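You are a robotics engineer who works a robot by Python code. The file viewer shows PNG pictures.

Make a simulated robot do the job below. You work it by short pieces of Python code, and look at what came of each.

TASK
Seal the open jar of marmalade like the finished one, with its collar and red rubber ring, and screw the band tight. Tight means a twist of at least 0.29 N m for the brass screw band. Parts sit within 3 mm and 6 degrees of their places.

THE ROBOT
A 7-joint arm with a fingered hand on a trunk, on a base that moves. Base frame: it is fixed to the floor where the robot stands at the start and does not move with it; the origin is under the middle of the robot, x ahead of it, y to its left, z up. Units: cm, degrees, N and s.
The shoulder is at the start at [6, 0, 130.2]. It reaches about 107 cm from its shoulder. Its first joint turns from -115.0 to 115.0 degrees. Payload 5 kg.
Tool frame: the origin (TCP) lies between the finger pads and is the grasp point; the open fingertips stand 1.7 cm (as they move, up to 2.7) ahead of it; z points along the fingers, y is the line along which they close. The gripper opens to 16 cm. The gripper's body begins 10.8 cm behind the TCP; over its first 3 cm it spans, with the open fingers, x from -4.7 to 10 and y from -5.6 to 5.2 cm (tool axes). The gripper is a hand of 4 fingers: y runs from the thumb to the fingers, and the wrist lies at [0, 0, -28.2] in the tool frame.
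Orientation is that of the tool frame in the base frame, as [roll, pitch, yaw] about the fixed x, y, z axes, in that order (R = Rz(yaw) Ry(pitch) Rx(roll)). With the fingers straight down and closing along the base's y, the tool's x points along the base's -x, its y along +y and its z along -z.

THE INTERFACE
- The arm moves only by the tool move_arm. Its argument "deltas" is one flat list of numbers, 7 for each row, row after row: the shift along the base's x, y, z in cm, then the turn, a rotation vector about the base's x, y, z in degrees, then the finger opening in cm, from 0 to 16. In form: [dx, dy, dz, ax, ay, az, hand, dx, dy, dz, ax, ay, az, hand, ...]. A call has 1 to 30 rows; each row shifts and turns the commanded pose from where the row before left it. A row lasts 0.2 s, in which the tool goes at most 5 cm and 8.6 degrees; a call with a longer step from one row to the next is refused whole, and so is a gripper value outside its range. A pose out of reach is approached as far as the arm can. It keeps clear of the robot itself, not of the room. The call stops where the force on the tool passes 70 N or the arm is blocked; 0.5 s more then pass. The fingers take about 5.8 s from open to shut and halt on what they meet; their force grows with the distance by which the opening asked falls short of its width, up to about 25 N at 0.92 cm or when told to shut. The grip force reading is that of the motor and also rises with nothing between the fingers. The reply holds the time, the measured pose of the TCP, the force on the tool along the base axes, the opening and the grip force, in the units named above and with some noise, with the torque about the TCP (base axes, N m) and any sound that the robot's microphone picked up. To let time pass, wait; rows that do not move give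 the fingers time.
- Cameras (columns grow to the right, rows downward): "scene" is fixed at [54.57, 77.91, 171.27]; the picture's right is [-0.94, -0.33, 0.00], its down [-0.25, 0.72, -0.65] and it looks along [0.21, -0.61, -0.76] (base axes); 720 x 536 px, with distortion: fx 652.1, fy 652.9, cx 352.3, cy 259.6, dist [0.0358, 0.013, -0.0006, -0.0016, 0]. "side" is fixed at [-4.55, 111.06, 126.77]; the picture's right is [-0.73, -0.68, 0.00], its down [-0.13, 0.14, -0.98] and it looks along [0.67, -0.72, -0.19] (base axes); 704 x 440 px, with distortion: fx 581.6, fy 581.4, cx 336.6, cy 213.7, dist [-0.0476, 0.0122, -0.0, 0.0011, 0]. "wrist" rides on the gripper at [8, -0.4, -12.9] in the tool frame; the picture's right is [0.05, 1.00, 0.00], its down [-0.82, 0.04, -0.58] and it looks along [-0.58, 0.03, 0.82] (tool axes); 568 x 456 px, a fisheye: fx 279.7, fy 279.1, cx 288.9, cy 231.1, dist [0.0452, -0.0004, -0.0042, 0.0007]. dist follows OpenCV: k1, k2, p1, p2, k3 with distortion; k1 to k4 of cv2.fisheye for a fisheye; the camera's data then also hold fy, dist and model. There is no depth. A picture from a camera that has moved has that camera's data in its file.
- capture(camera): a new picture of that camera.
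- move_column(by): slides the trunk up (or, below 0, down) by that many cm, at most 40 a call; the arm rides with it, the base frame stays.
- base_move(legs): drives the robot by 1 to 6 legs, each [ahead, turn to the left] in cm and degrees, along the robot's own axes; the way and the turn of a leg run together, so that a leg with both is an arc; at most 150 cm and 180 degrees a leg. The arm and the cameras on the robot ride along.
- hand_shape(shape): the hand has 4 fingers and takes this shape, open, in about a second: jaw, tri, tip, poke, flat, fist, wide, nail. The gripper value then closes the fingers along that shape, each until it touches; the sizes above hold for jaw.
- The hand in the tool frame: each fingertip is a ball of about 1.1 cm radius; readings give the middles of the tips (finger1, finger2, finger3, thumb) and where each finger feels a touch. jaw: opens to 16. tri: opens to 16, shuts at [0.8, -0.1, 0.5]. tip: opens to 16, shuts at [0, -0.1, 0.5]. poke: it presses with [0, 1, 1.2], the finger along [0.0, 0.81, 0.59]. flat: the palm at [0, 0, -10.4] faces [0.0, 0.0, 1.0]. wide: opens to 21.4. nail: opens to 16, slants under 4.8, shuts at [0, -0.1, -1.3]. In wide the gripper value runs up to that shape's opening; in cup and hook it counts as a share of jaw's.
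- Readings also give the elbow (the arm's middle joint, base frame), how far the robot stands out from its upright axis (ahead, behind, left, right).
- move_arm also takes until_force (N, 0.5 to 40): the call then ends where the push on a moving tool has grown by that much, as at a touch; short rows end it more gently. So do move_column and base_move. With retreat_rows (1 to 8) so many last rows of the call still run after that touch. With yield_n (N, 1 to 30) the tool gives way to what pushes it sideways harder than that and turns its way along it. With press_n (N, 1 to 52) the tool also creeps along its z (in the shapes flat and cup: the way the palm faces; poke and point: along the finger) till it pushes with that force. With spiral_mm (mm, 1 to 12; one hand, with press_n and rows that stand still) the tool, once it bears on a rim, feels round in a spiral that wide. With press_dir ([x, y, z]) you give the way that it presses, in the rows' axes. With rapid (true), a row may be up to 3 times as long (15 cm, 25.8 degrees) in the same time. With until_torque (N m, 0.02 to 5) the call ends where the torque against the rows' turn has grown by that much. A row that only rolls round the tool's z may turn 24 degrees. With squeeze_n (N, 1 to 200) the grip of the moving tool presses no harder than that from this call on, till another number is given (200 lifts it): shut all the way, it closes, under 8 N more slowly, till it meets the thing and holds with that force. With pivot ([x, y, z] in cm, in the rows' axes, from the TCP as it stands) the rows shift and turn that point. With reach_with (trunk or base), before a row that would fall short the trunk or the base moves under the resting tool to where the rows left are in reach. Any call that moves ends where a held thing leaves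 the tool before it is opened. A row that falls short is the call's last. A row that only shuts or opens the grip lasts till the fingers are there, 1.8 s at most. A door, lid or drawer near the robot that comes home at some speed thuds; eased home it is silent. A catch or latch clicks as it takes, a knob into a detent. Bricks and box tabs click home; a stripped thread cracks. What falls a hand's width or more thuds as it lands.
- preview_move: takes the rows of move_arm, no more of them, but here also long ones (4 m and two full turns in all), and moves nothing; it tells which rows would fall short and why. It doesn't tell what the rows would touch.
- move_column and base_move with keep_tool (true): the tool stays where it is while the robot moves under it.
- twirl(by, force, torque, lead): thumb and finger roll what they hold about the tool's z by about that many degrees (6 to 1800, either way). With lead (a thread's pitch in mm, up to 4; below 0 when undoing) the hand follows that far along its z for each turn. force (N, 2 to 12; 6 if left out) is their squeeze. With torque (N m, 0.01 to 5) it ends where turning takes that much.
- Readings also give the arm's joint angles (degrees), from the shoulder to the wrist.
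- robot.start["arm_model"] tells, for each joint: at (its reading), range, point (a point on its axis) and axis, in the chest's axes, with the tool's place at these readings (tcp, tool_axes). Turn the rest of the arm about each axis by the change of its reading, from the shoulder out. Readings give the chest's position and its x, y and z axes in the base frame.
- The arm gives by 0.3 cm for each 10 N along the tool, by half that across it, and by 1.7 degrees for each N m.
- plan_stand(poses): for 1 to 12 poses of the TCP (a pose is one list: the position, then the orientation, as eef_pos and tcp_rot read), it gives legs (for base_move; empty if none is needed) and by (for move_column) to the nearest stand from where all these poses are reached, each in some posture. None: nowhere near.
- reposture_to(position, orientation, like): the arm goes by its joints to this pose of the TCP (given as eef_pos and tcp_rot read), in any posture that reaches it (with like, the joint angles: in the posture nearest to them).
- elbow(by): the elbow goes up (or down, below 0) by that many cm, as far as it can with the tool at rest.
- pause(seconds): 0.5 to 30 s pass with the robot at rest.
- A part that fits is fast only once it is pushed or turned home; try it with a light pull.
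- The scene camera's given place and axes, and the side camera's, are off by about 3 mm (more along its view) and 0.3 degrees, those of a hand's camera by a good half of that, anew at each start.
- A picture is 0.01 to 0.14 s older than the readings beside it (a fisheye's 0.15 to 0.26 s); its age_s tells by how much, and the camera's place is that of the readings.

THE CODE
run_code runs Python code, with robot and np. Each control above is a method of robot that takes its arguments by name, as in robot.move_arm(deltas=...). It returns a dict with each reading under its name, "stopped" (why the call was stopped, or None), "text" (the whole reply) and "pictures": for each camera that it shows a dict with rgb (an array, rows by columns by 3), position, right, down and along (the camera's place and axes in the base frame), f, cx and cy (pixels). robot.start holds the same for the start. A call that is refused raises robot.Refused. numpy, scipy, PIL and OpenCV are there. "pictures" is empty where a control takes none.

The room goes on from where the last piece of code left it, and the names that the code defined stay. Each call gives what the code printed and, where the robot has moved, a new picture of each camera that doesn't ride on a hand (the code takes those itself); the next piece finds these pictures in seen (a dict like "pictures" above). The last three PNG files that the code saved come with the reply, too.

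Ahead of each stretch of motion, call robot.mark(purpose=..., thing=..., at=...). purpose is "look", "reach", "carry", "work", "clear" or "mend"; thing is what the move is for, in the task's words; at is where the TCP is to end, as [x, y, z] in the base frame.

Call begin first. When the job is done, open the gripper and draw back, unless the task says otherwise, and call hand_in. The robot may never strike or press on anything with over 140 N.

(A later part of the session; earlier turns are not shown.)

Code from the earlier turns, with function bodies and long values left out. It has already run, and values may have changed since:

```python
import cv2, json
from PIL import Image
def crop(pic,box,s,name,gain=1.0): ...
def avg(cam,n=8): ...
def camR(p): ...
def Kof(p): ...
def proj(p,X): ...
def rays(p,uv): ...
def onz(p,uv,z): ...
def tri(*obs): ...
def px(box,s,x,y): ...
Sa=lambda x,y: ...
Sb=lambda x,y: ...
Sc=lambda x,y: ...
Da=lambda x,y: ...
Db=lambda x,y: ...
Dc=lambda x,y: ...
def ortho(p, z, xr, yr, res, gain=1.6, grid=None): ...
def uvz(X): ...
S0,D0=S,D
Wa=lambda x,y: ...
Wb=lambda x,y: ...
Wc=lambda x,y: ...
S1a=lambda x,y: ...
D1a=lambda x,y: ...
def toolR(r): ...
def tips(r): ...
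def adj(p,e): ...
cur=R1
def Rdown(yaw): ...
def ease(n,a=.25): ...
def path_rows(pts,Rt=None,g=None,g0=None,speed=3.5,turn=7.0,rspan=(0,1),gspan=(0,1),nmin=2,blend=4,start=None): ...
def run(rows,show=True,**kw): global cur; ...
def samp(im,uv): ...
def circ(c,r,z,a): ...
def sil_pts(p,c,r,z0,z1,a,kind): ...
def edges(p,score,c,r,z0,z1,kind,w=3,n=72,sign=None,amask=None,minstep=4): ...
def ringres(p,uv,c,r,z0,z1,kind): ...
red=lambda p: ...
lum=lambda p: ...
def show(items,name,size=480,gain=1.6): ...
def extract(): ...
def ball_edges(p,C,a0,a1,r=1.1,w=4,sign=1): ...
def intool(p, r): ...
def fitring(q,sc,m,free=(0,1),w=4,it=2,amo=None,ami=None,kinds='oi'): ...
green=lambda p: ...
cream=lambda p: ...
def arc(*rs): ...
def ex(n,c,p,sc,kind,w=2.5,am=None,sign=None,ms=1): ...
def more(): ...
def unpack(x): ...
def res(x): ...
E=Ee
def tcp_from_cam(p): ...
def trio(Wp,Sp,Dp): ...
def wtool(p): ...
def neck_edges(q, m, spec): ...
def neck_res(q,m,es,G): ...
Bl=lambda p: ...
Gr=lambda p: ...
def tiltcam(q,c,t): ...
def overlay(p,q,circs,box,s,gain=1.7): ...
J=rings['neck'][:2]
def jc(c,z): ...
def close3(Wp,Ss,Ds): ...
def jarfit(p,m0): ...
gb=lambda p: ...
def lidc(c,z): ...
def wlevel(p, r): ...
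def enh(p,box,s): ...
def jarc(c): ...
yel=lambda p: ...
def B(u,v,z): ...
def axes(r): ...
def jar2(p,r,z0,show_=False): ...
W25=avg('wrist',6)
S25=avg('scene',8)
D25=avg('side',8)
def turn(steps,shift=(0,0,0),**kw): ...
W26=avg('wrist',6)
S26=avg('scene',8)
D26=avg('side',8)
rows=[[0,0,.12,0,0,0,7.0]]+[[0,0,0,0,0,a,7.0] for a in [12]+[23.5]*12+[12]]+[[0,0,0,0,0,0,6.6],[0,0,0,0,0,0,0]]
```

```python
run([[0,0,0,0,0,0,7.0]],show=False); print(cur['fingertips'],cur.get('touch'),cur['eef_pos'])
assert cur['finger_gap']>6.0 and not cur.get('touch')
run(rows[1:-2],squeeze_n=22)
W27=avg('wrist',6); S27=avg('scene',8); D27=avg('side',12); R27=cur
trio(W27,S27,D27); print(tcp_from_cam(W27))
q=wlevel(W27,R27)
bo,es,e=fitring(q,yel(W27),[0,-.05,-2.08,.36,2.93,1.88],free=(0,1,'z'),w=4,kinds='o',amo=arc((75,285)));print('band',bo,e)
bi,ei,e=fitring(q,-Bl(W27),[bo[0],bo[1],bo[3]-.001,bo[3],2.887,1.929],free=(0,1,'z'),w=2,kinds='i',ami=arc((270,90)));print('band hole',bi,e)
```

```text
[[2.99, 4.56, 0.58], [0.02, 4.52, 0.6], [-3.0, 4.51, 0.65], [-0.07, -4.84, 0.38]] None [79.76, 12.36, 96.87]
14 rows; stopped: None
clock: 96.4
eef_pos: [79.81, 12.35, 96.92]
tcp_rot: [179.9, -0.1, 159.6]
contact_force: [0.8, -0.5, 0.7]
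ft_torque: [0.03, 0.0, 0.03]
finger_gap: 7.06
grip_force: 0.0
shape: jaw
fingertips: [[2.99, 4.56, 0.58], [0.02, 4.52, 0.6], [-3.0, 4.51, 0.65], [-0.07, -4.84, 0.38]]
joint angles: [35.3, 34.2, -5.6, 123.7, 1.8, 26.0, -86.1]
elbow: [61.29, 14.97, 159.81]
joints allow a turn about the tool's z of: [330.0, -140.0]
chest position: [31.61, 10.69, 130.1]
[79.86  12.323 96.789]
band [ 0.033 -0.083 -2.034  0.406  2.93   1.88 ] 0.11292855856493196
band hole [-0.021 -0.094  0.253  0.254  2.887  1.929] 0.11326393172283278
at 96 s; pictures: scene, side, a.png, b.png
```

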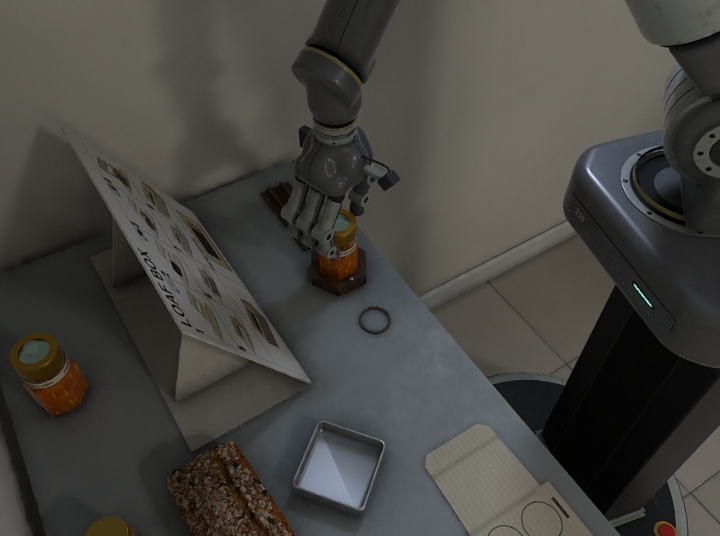

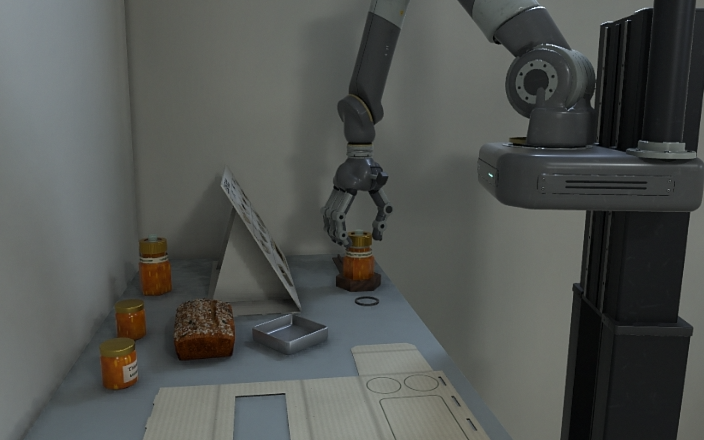

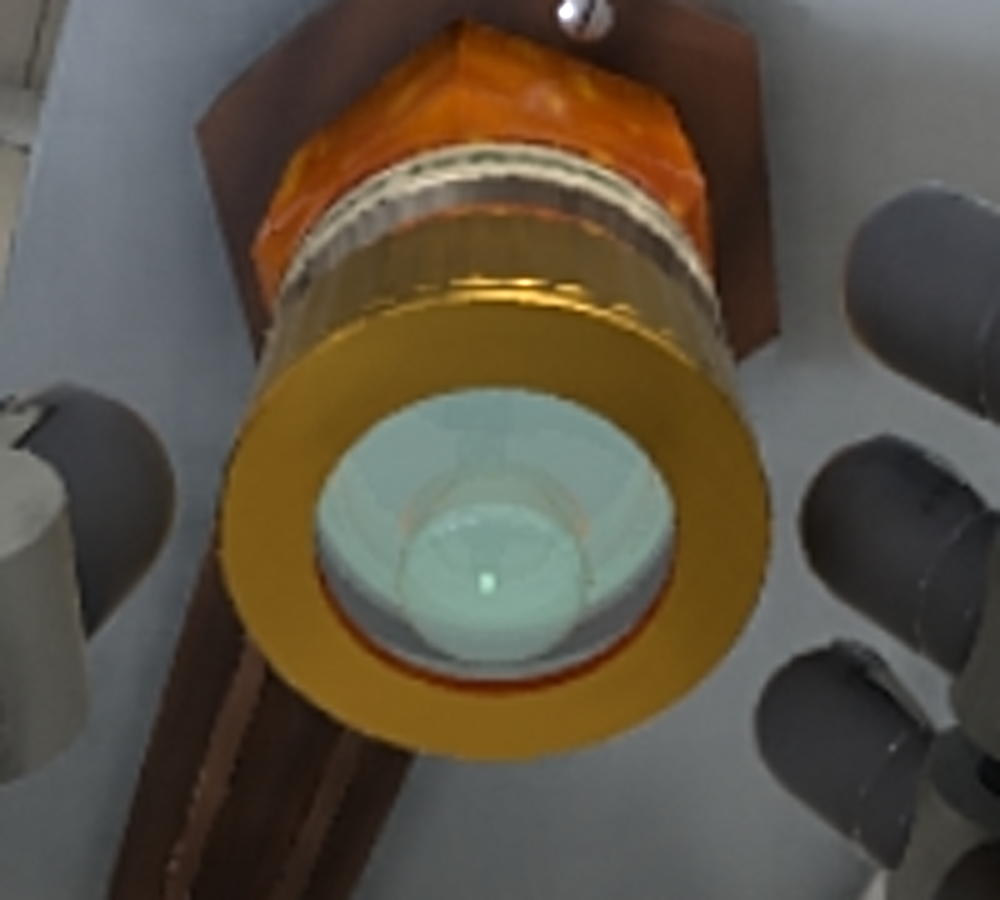

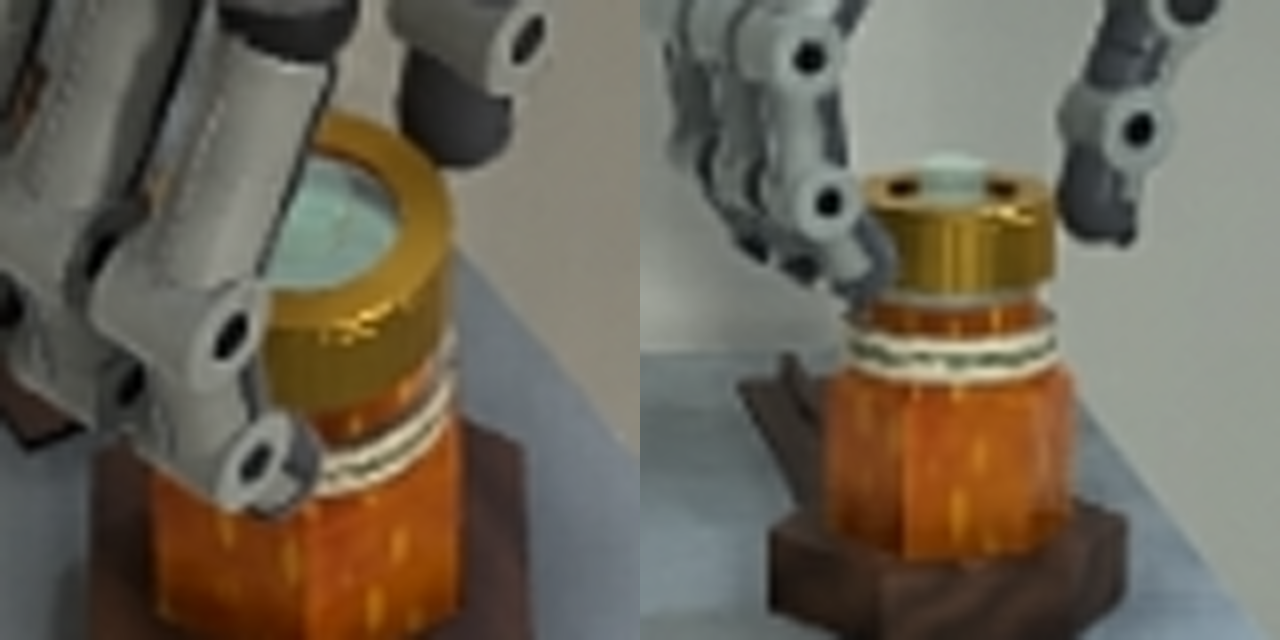

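```python
robot.mark(purpose='work',thing='brass screw band',at=[79.8,12.35,96.6])
run([[0,0,0,0,0,0,0]],squeeze_n=22,show=False); print(cur['grip_force'],cur.get('touch'),cur['contact_force'],cur['ft_torque'])
turn([6]+[12]*25+[8],press_n=4,until_torque=.2)
W28=avg('wrist',6); S28=avg('scene',8); D28=avg('side',12); R28=cur
trio(W28,S28,D28); print(tcp_from_cam(W28))
```

```text
22.1 [[2.56, 1.81, 0.59], [-0.04, 3.04, 0.57], [-2.38, 1.71, 0.63], [0.02, -2.8, 0.38]] [0.2, -0.3, 0.6] [0.08, -0.08, 0.0]
27 rows; stopped: None
clock: 104.7
eef_pos: [79.84, 12.49, 96.41]
tcp_rot: [179.7, 0.0, -154.7]
contact_force: [-0.2, 3.1, 1.9]
ft_torque: [0.14, 0.08, 0.0]
finger_gap: 4.29
grip_force: 21.6
shape: jaw
fingertips: [[2.97, 2.33, 0.62], [-0.01, 3.77, 0.61], [-2.94, 2.29, 0.58], [-0.01, -3.78, 0.43]]
touch: [[2.43, 1.81, 0.59], [-0.02, 3.01, 0.62], [-2.43, 1.72, 0.62], [0.02, -2.8, 0.38]]
joint angles: [-15.7, 67.6, -68.4, 123.4, 61.5, 71.5, 161.5]
elbow: [60.79, 41.3, 143.68]
joints allow a turn about the tool's z of: [20.0, -360.0]
chest position: [31.57, 10.74, 130.06]
[79.759 12.227 96.573]
at 105 s; pictures: scene, side, a.png, b.png
```

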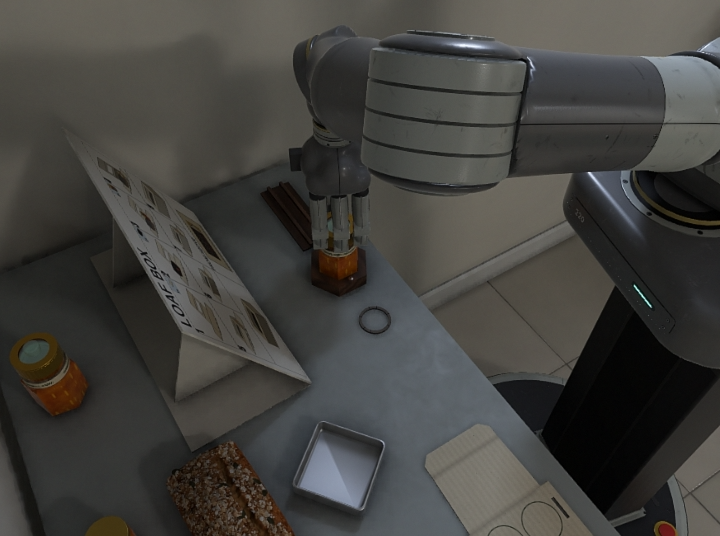

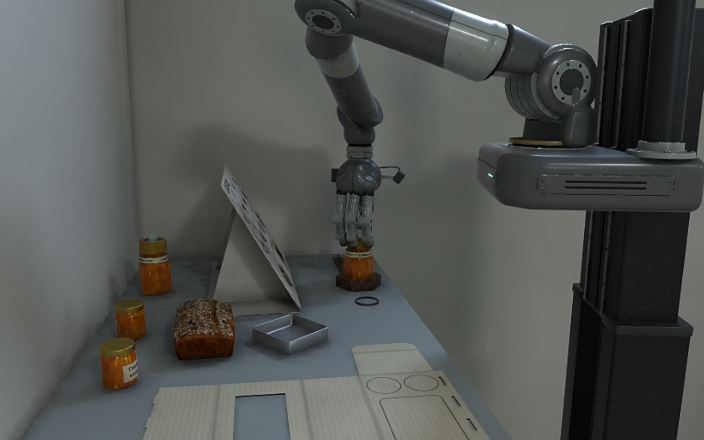

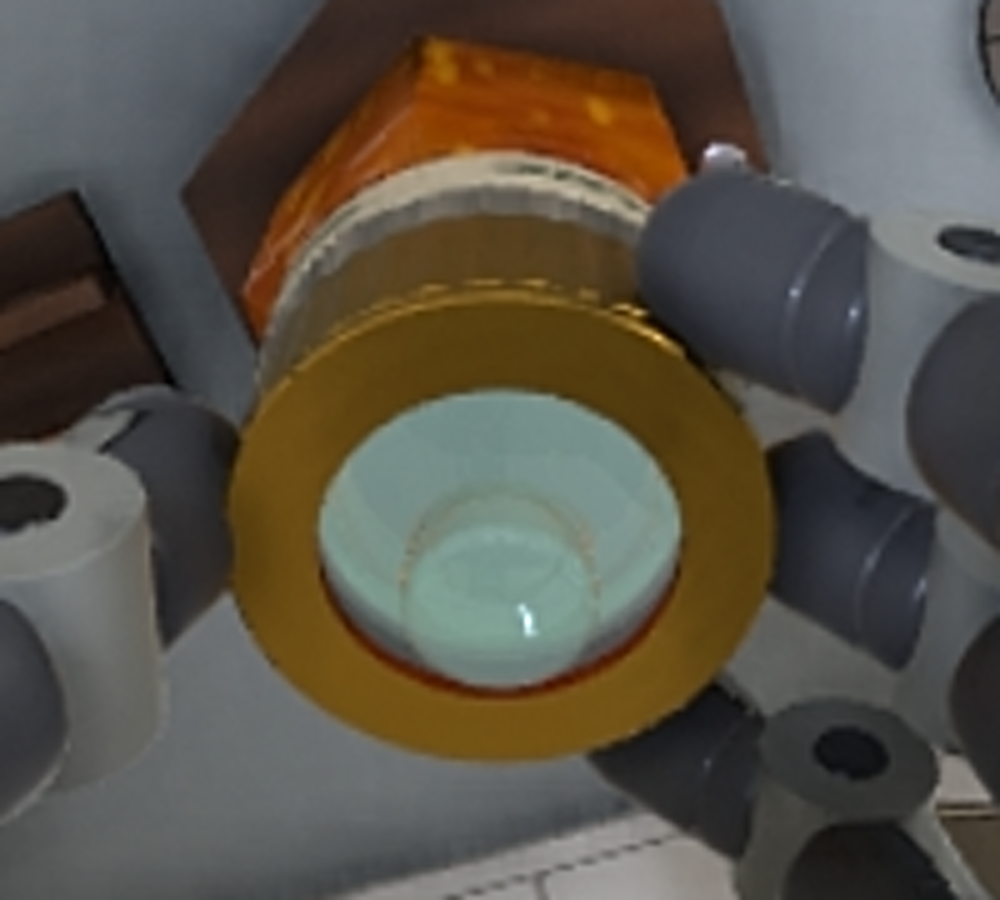

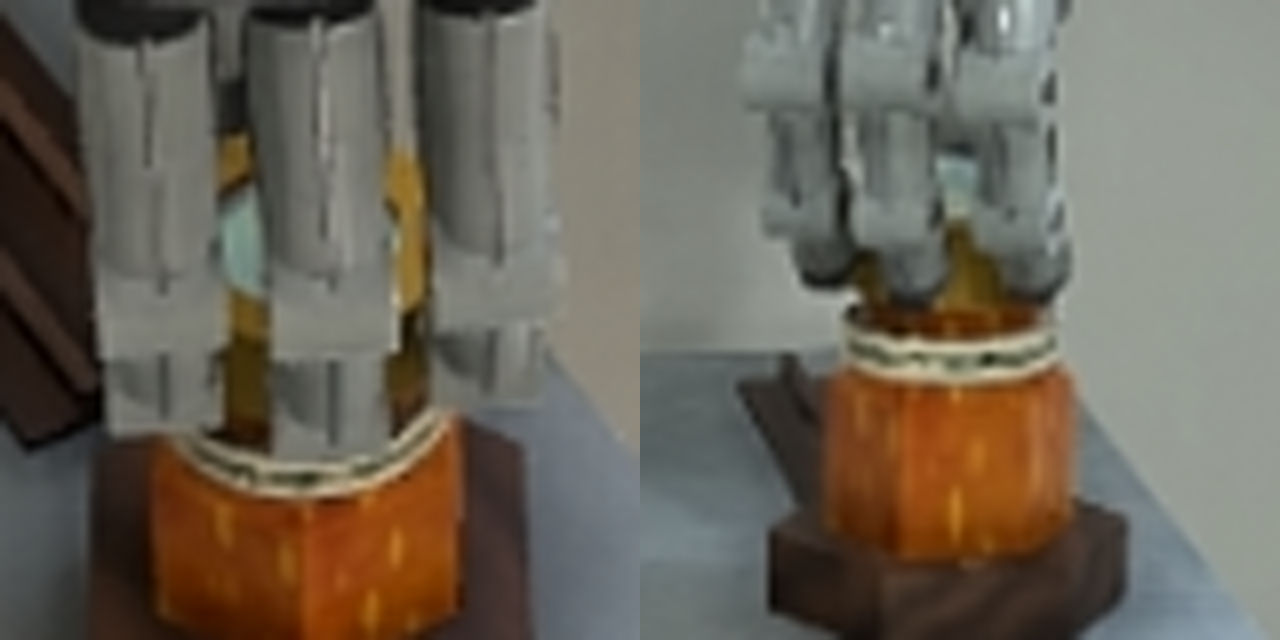

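```python
robot.mark(purpose='work',thing='brass screw band',at=[79.8,12.37,96.45])
run([[0,0,0,0,0,0,7.0]],show=False); print(cur['fingertips'],cur.get('touch'),cur['eef_pos'])
assert cur['finger_gap']>6.0 and not cur.get('touch')
run([[0,0,.01,0,0,a,7.0] for a in [12]+[23.5]*9+[12]],show=False); print(cur['eef_pos'],cur['tcp_rot'],cur['stopped'])
W29=avg('wrist',6); S29=avg('scene',8); D29=avg('side',12); R29=cur
q=wlevel(W29,R29)
bo,es,e=fitring(q,yel(W29),[0,-.05,-2.08,.36,2.93,1.88],free=(0,1,'z'),w=4,kinds='o',amo=arc((75,285)));print('band',bo,e)
trio(W29,S29,D29)
assert np.hypot(bo[0],bo[1]+.08)<.2
run([[0,0,0,0,0,0,0]],squeeze_n=22,show=False); print(cur['grip_force'],cur.get('touch'),cur['contact_force'],cur['ft_torque'])
turn([4]+[8]*29,press_n=4,until_torque=.2)
```

```text
[[3.05, 4.51, 0.69], [0.03, 4.59, 0.57], [-2.96, 4.63, 0.65], [-0.05, -4.78, 0.37]] None [79.82, 12.32, 96.41]
[79.79, 12.34, 96.47] [-180.0, -0.2, 81.1] None
band [ 0.118  0.049 -1.942  0.498  2.93   1.88 ] 0.021317582792770417
22.1 [[2.34, 1.75, 0.64], [0.09, 2.93, 0.59], [-2.4, 1.62, 0.57], [-0.02, -2.97, 0.43]] [0.7, 0.5, 0.1] [0.01, -0.08, -0.03]
30 rows; stopped: stopped in row 9: the torque grew by the amount asked; the commanded pose is now the measured one
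clock: 113.2
eef_pos: [79.79, 12.46, 96.41]
tcp_rot: [179.8, -0.6, 27.3]
contact_force: [-0.8, 0.9, 0.6]
ft_torque: [-0.06, 0.1, 0.0]
finger_gap: 4.3
grip_force: 21.8
shape: jaw
fingertips: [[2.98, 2.03, 0.65], [-0.04, 3.72, 0.65], [-2.97, 1.95, 0.58], [-0.07, -3.96, 0.35]]
touch: [[2.44, 1.67, 0.55], [0.12, 2.84, 0.64], [-2.37, 1.5, 0.57], [-0.05, -3.14, 0.34]]
joint angles: [9.9, 40.6, -34.3, 124.0, 40.1, 33.8, 9.7]
elbow: [61.8, 25.36, 157.44]
joints allow a turn about the tool's z of: [200.0, -270.0]
chest position: [31.52, 10.74, 130.14]
stopped in row 9: the torque grew by the amount asked; the commanded pose is now the measured one
at 113 s; pictures: scene, side, a.png, b.png
```

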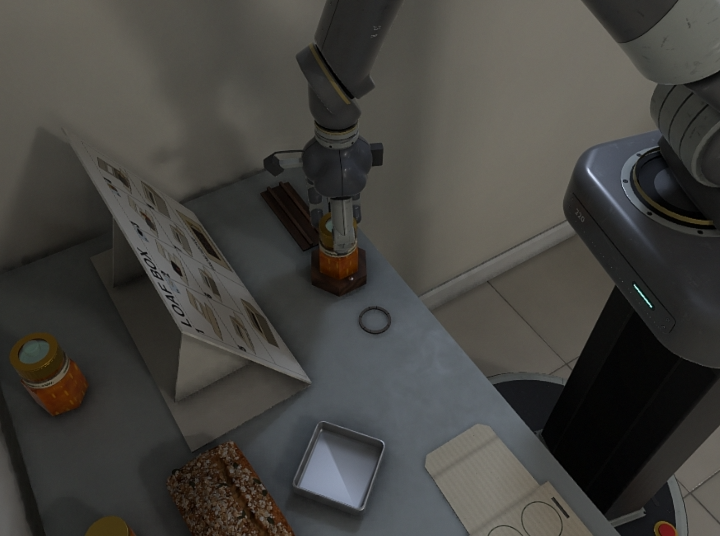

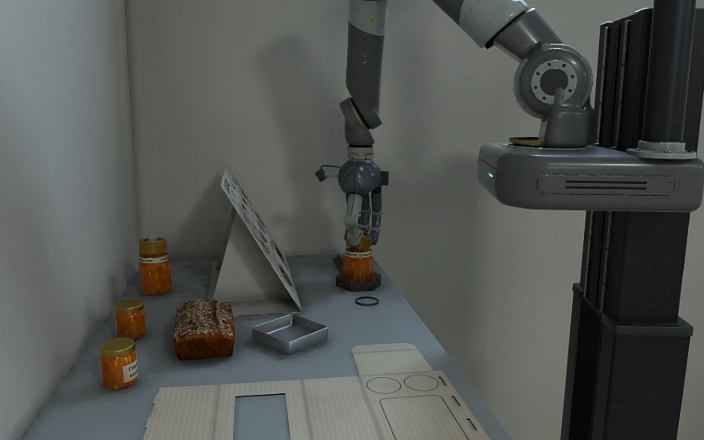

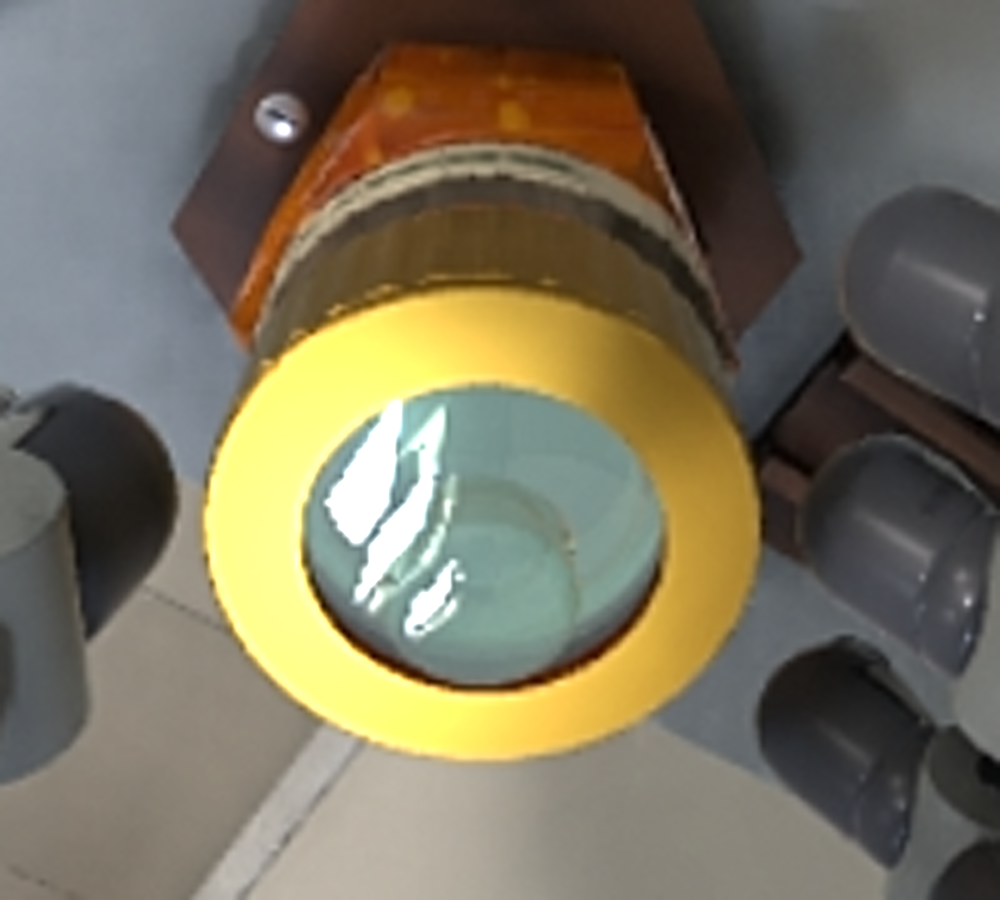

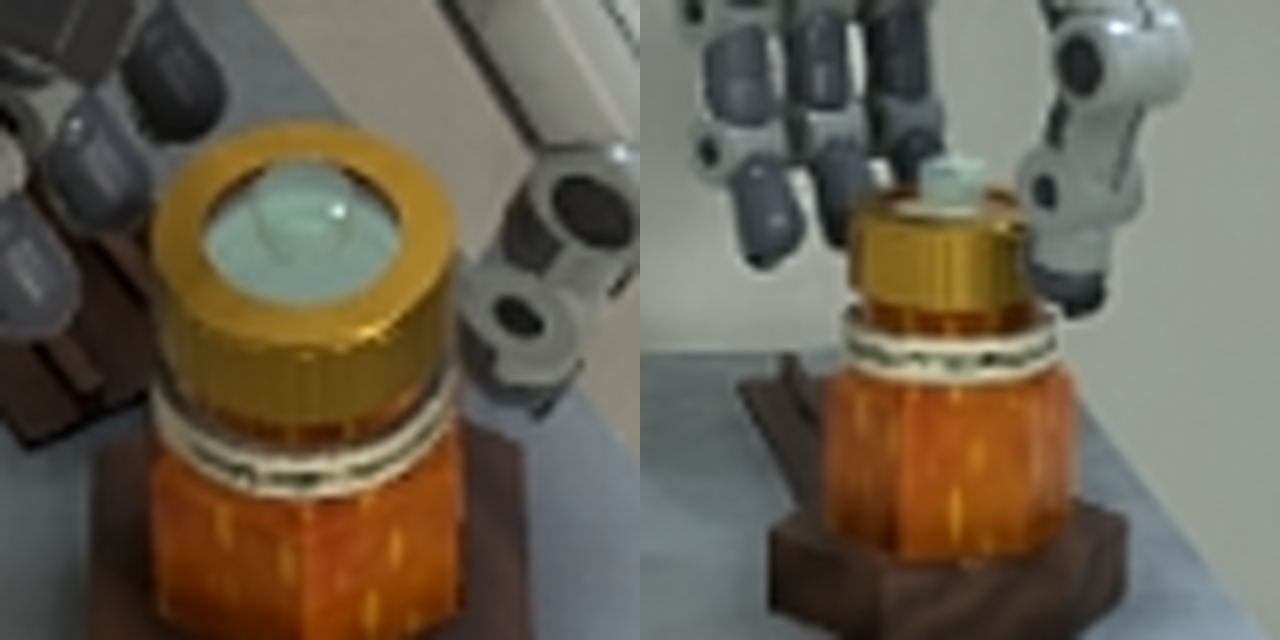

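```python
robot.mark(purpose='work',thing='brass screw band',at=[79.8,12.4,96.38])
turn([1.5]*4,press_n=4,until_torque=.42)
```

```text
4 rows; stopped: None
clock: 114.5
eef_pos: [79.81, 12.46, 96.39]
tcp_rot: [179.6, -0.3, 21.9]
contact_force: [-0.3, 0.2, 2.7]
ft_torque: [0.0, 0.02, 0.42]
finger_gap: 4.3
grip_force: 22.1
shape: jaw
fingertips: [[2.98, 2.03, 0.65], [0.07, 3.64, 0.64], [-2.97, 1.95, 0.58], [-0.07, -3.96, 0.35]]
touch: [[2.46, 1.67, 0.59], [0.14, 2.84, 0.56], [-2.44, 1.43, 0.6], [-0.18, -2.98, 0.34]]
joint angles: [8.5, 41.2, -35.9, 123.9, 41.1, 34.7, 14.1]
elbow: [61.88, 26.15, 157.01]
joints allow a turn about the tool's z of: [190.0, -280.0]
chest position: [31.54, 10.76, 130.14]
at 115 s; pictures: scene, side
```

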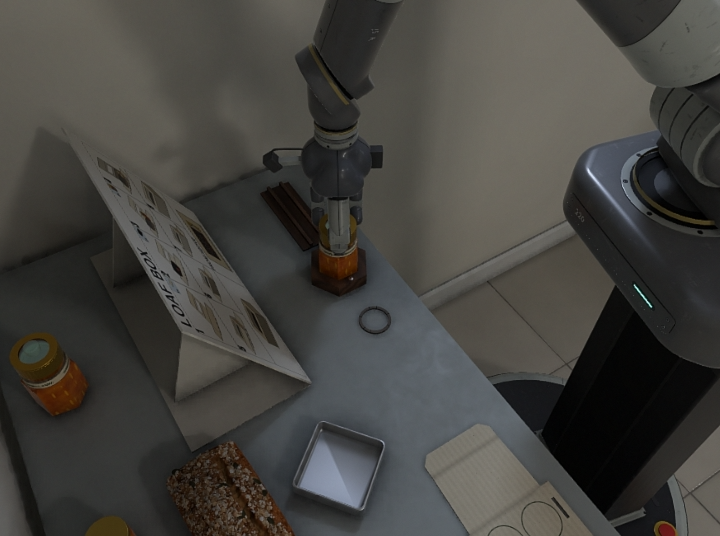

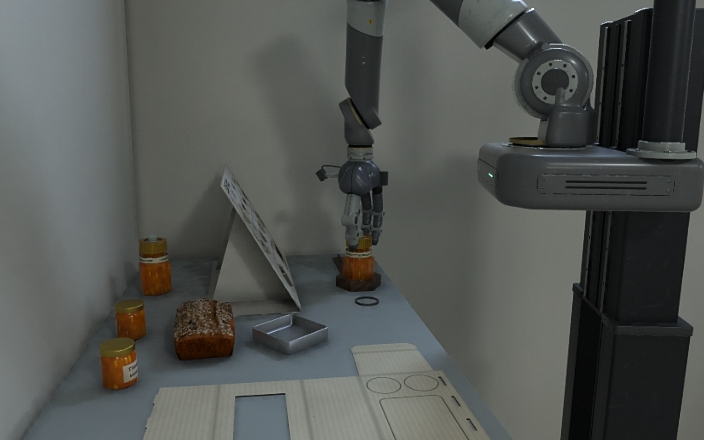

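```python
tgt=[73,7,112]
robot.mark(purpose='clear',thing='brass screw band',at=tgt)
run([[0,0,0,0,0,0,7.4]],show=False); print(cur['finger_gap'],cur.get('touch'),cur['ft_torque'])
assert cur['finger_gap']>6.0 and not cur.get('touch')
W30=avg('wrist',6)
run(path_rows([[79.8,12.4,106],tgt],None,g=11,speed=3.2,blend=4))
W31=avg('wrist',8); S31=avg('scene',16); D31=avg('side',20)
a=crop(D31,(125,225,195,305),9,'a.png',1.8); b=crop(D31,(325,221,395,301),9,'a.png',1.8); Image.fromarray(np.hstack([a,b])).save('a.png')
a=crop(S31,(0,325,100,425),6,'b.png',1.9); b=crop(S31,(290,200,390,300),6,'b.png',1.9); c=crop(W30,(215,125,365,275),4,'b.png',1.5); d=cv2.resize(crop(W31,(56,0,512,456),1,'b.png',1.5),(600,600))
Image.fromarray(np.vstack([np.hstack([a,b]),np.hstack([c,d])])).save('b.png')
Image.fromarray(np.clip(128+3*(S31['rgb']-S0['rgb']*np.median(S31['rgb']/np.maximum(S0['rgb'],1))),0,255).astype(np.uint8)).resize((1080,804)).save('c.png')
print(fitring(adj(S31,E['s']),yel(S31),[J[0],J[1],96.85,96.851,2.9,1.9],free=(0,1),w=2,kinds='i',ami=arc((20,200)))[::2])
```

```text
7.45 None [0.0, 0.0, 0.01]
8 rows; stopped: None
clock: 117.9
eef_pos: [73.12, 6.77, 112.0]
tcp_rot: [179.7, -0.6, 21.2]
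contact_force: [0.3, 0.4, -0.5]
ft_torque: [-0.03, 0.01, 0.04]
finger_gap: 10.91
grip_force: 0.0
shape: jaw
fingertips: [[3.11, 6.45, 0.57], [0.01, 6.44, 0.58], [-3.04, 6.54, 0.69], [-0.06, -6.69, 0.4]]
joint angles: [-8.3, 15.4, -62.0, 132.7, 8.4, 48.0, 25.1]
elbow: [47.16, 20.53, 166.83]
joints allow a turn about the tool's z of: [250.0, -210.0]
chest position: [31.57, 10.75, 130.14]
(array([79.788, 12.471, 96.85 , 96.851,  2.9  ,  1.9  ]), np.float64(0.10769286190812694))
at 118 s; pictures: scene, side, a.png, b.png, c.png
```

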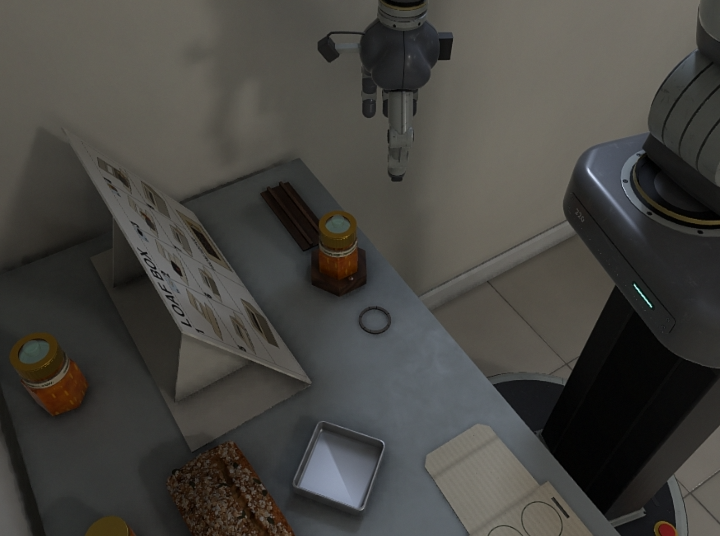

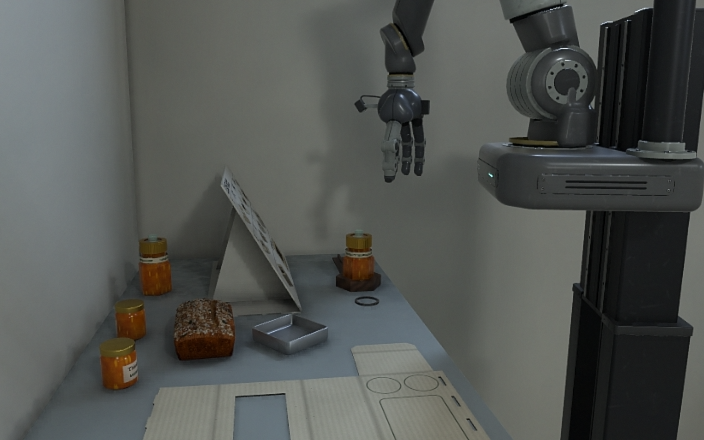

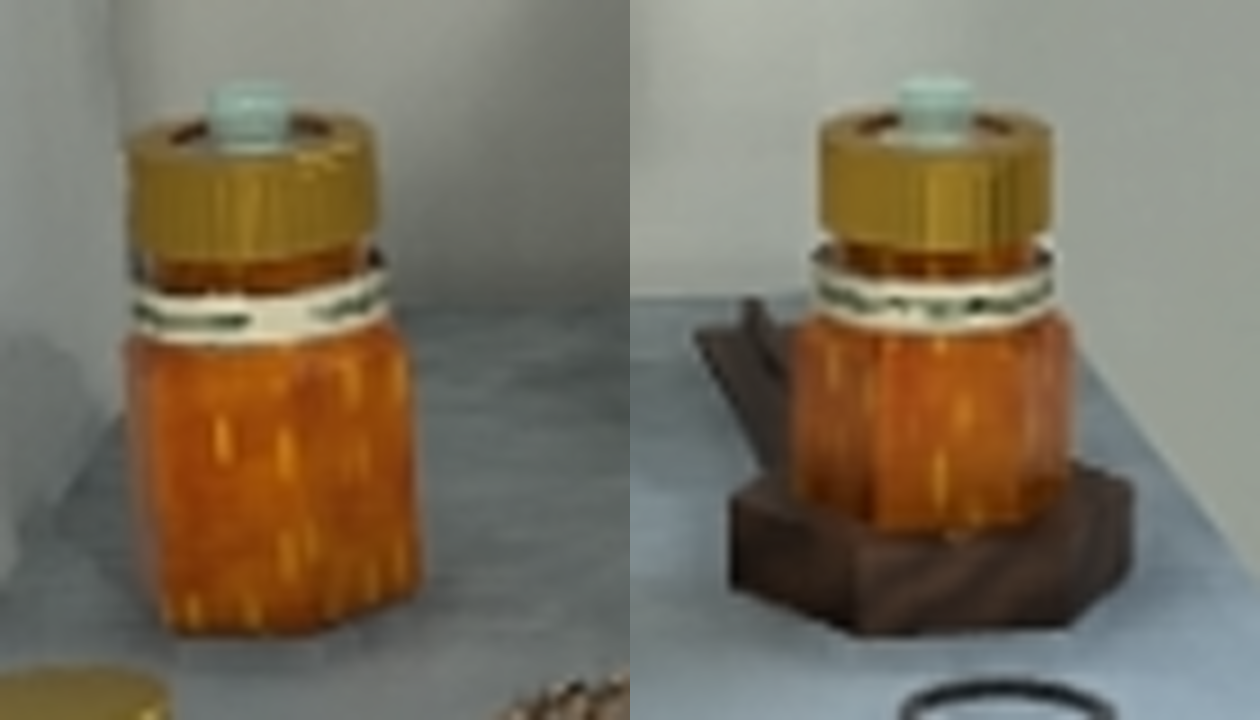

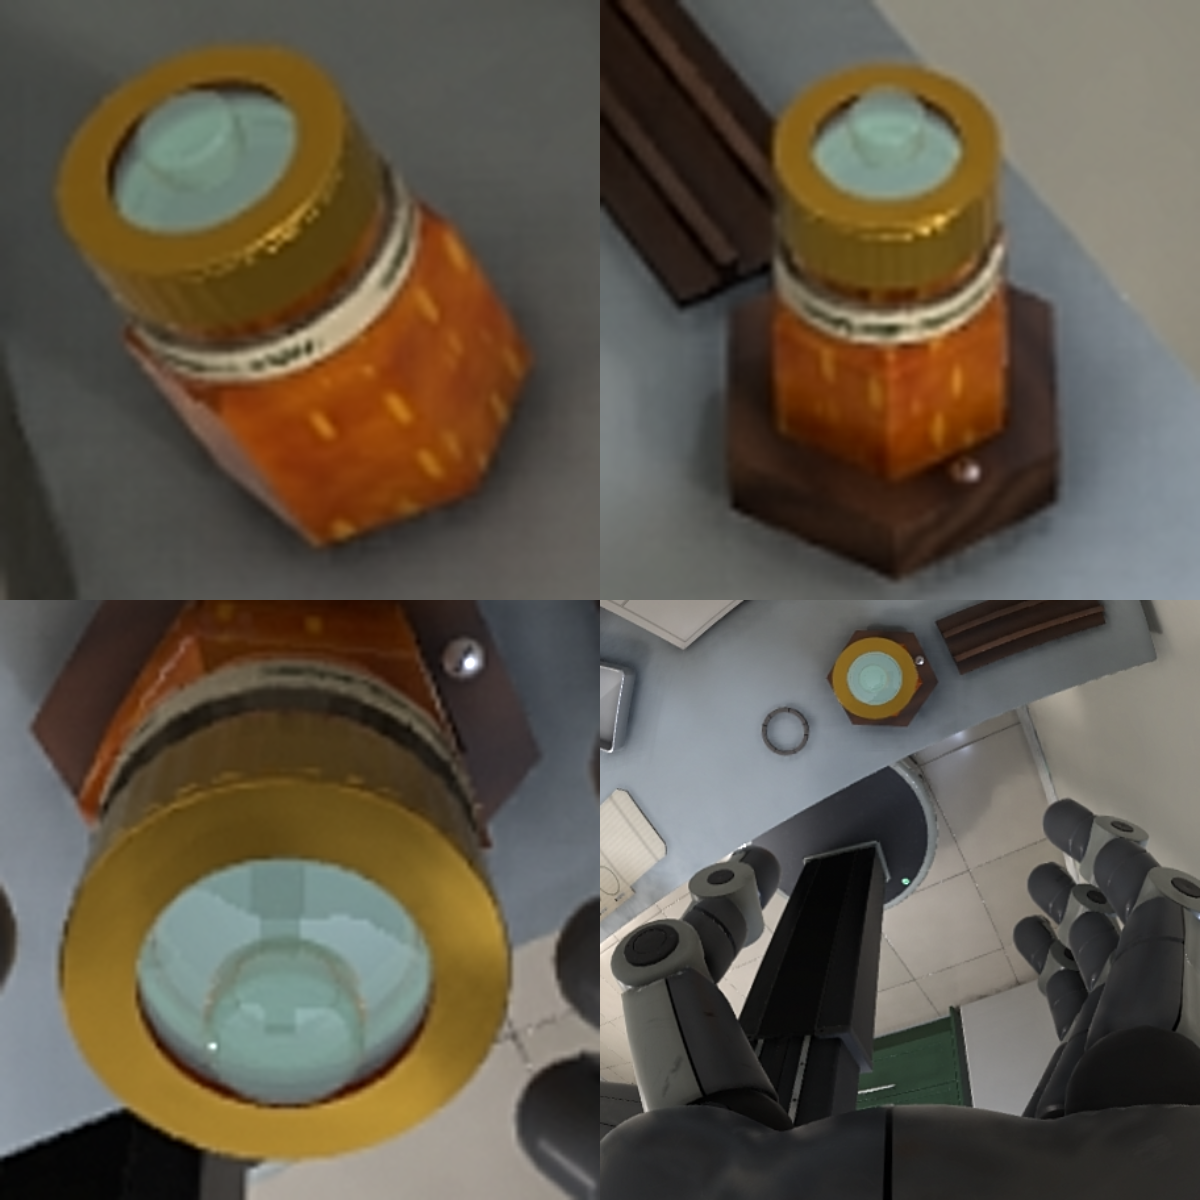

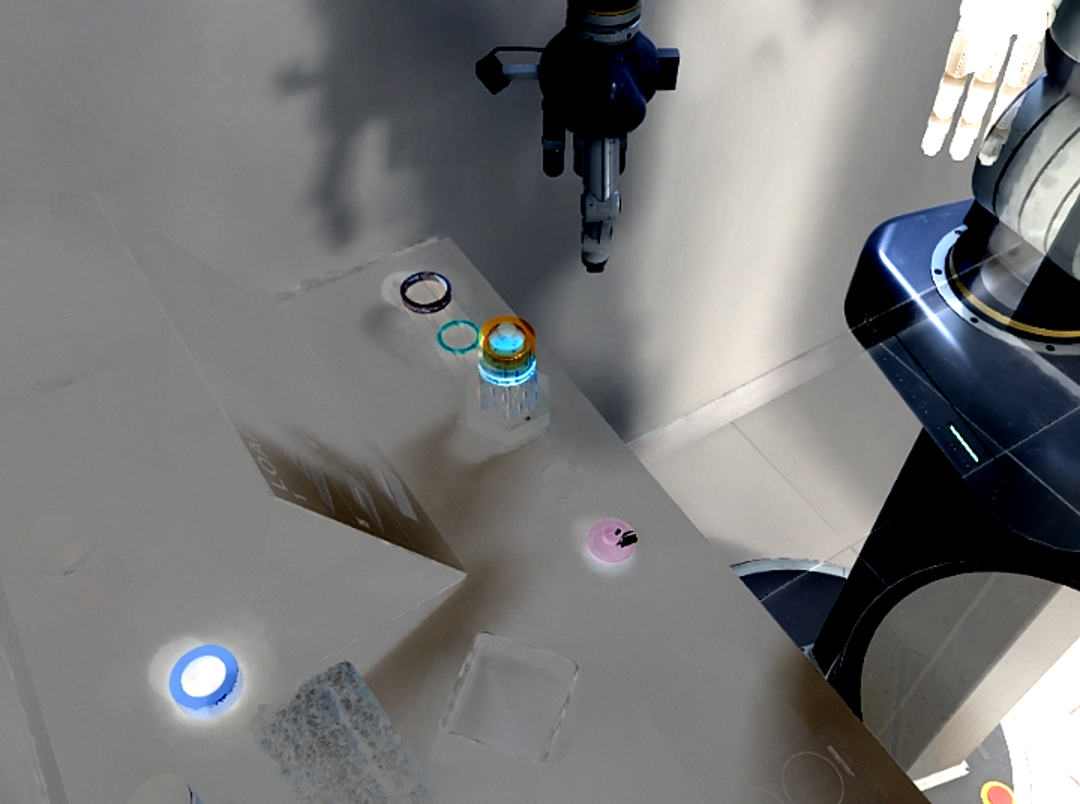

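Request:
hand_in()

```text
Handed in.
```

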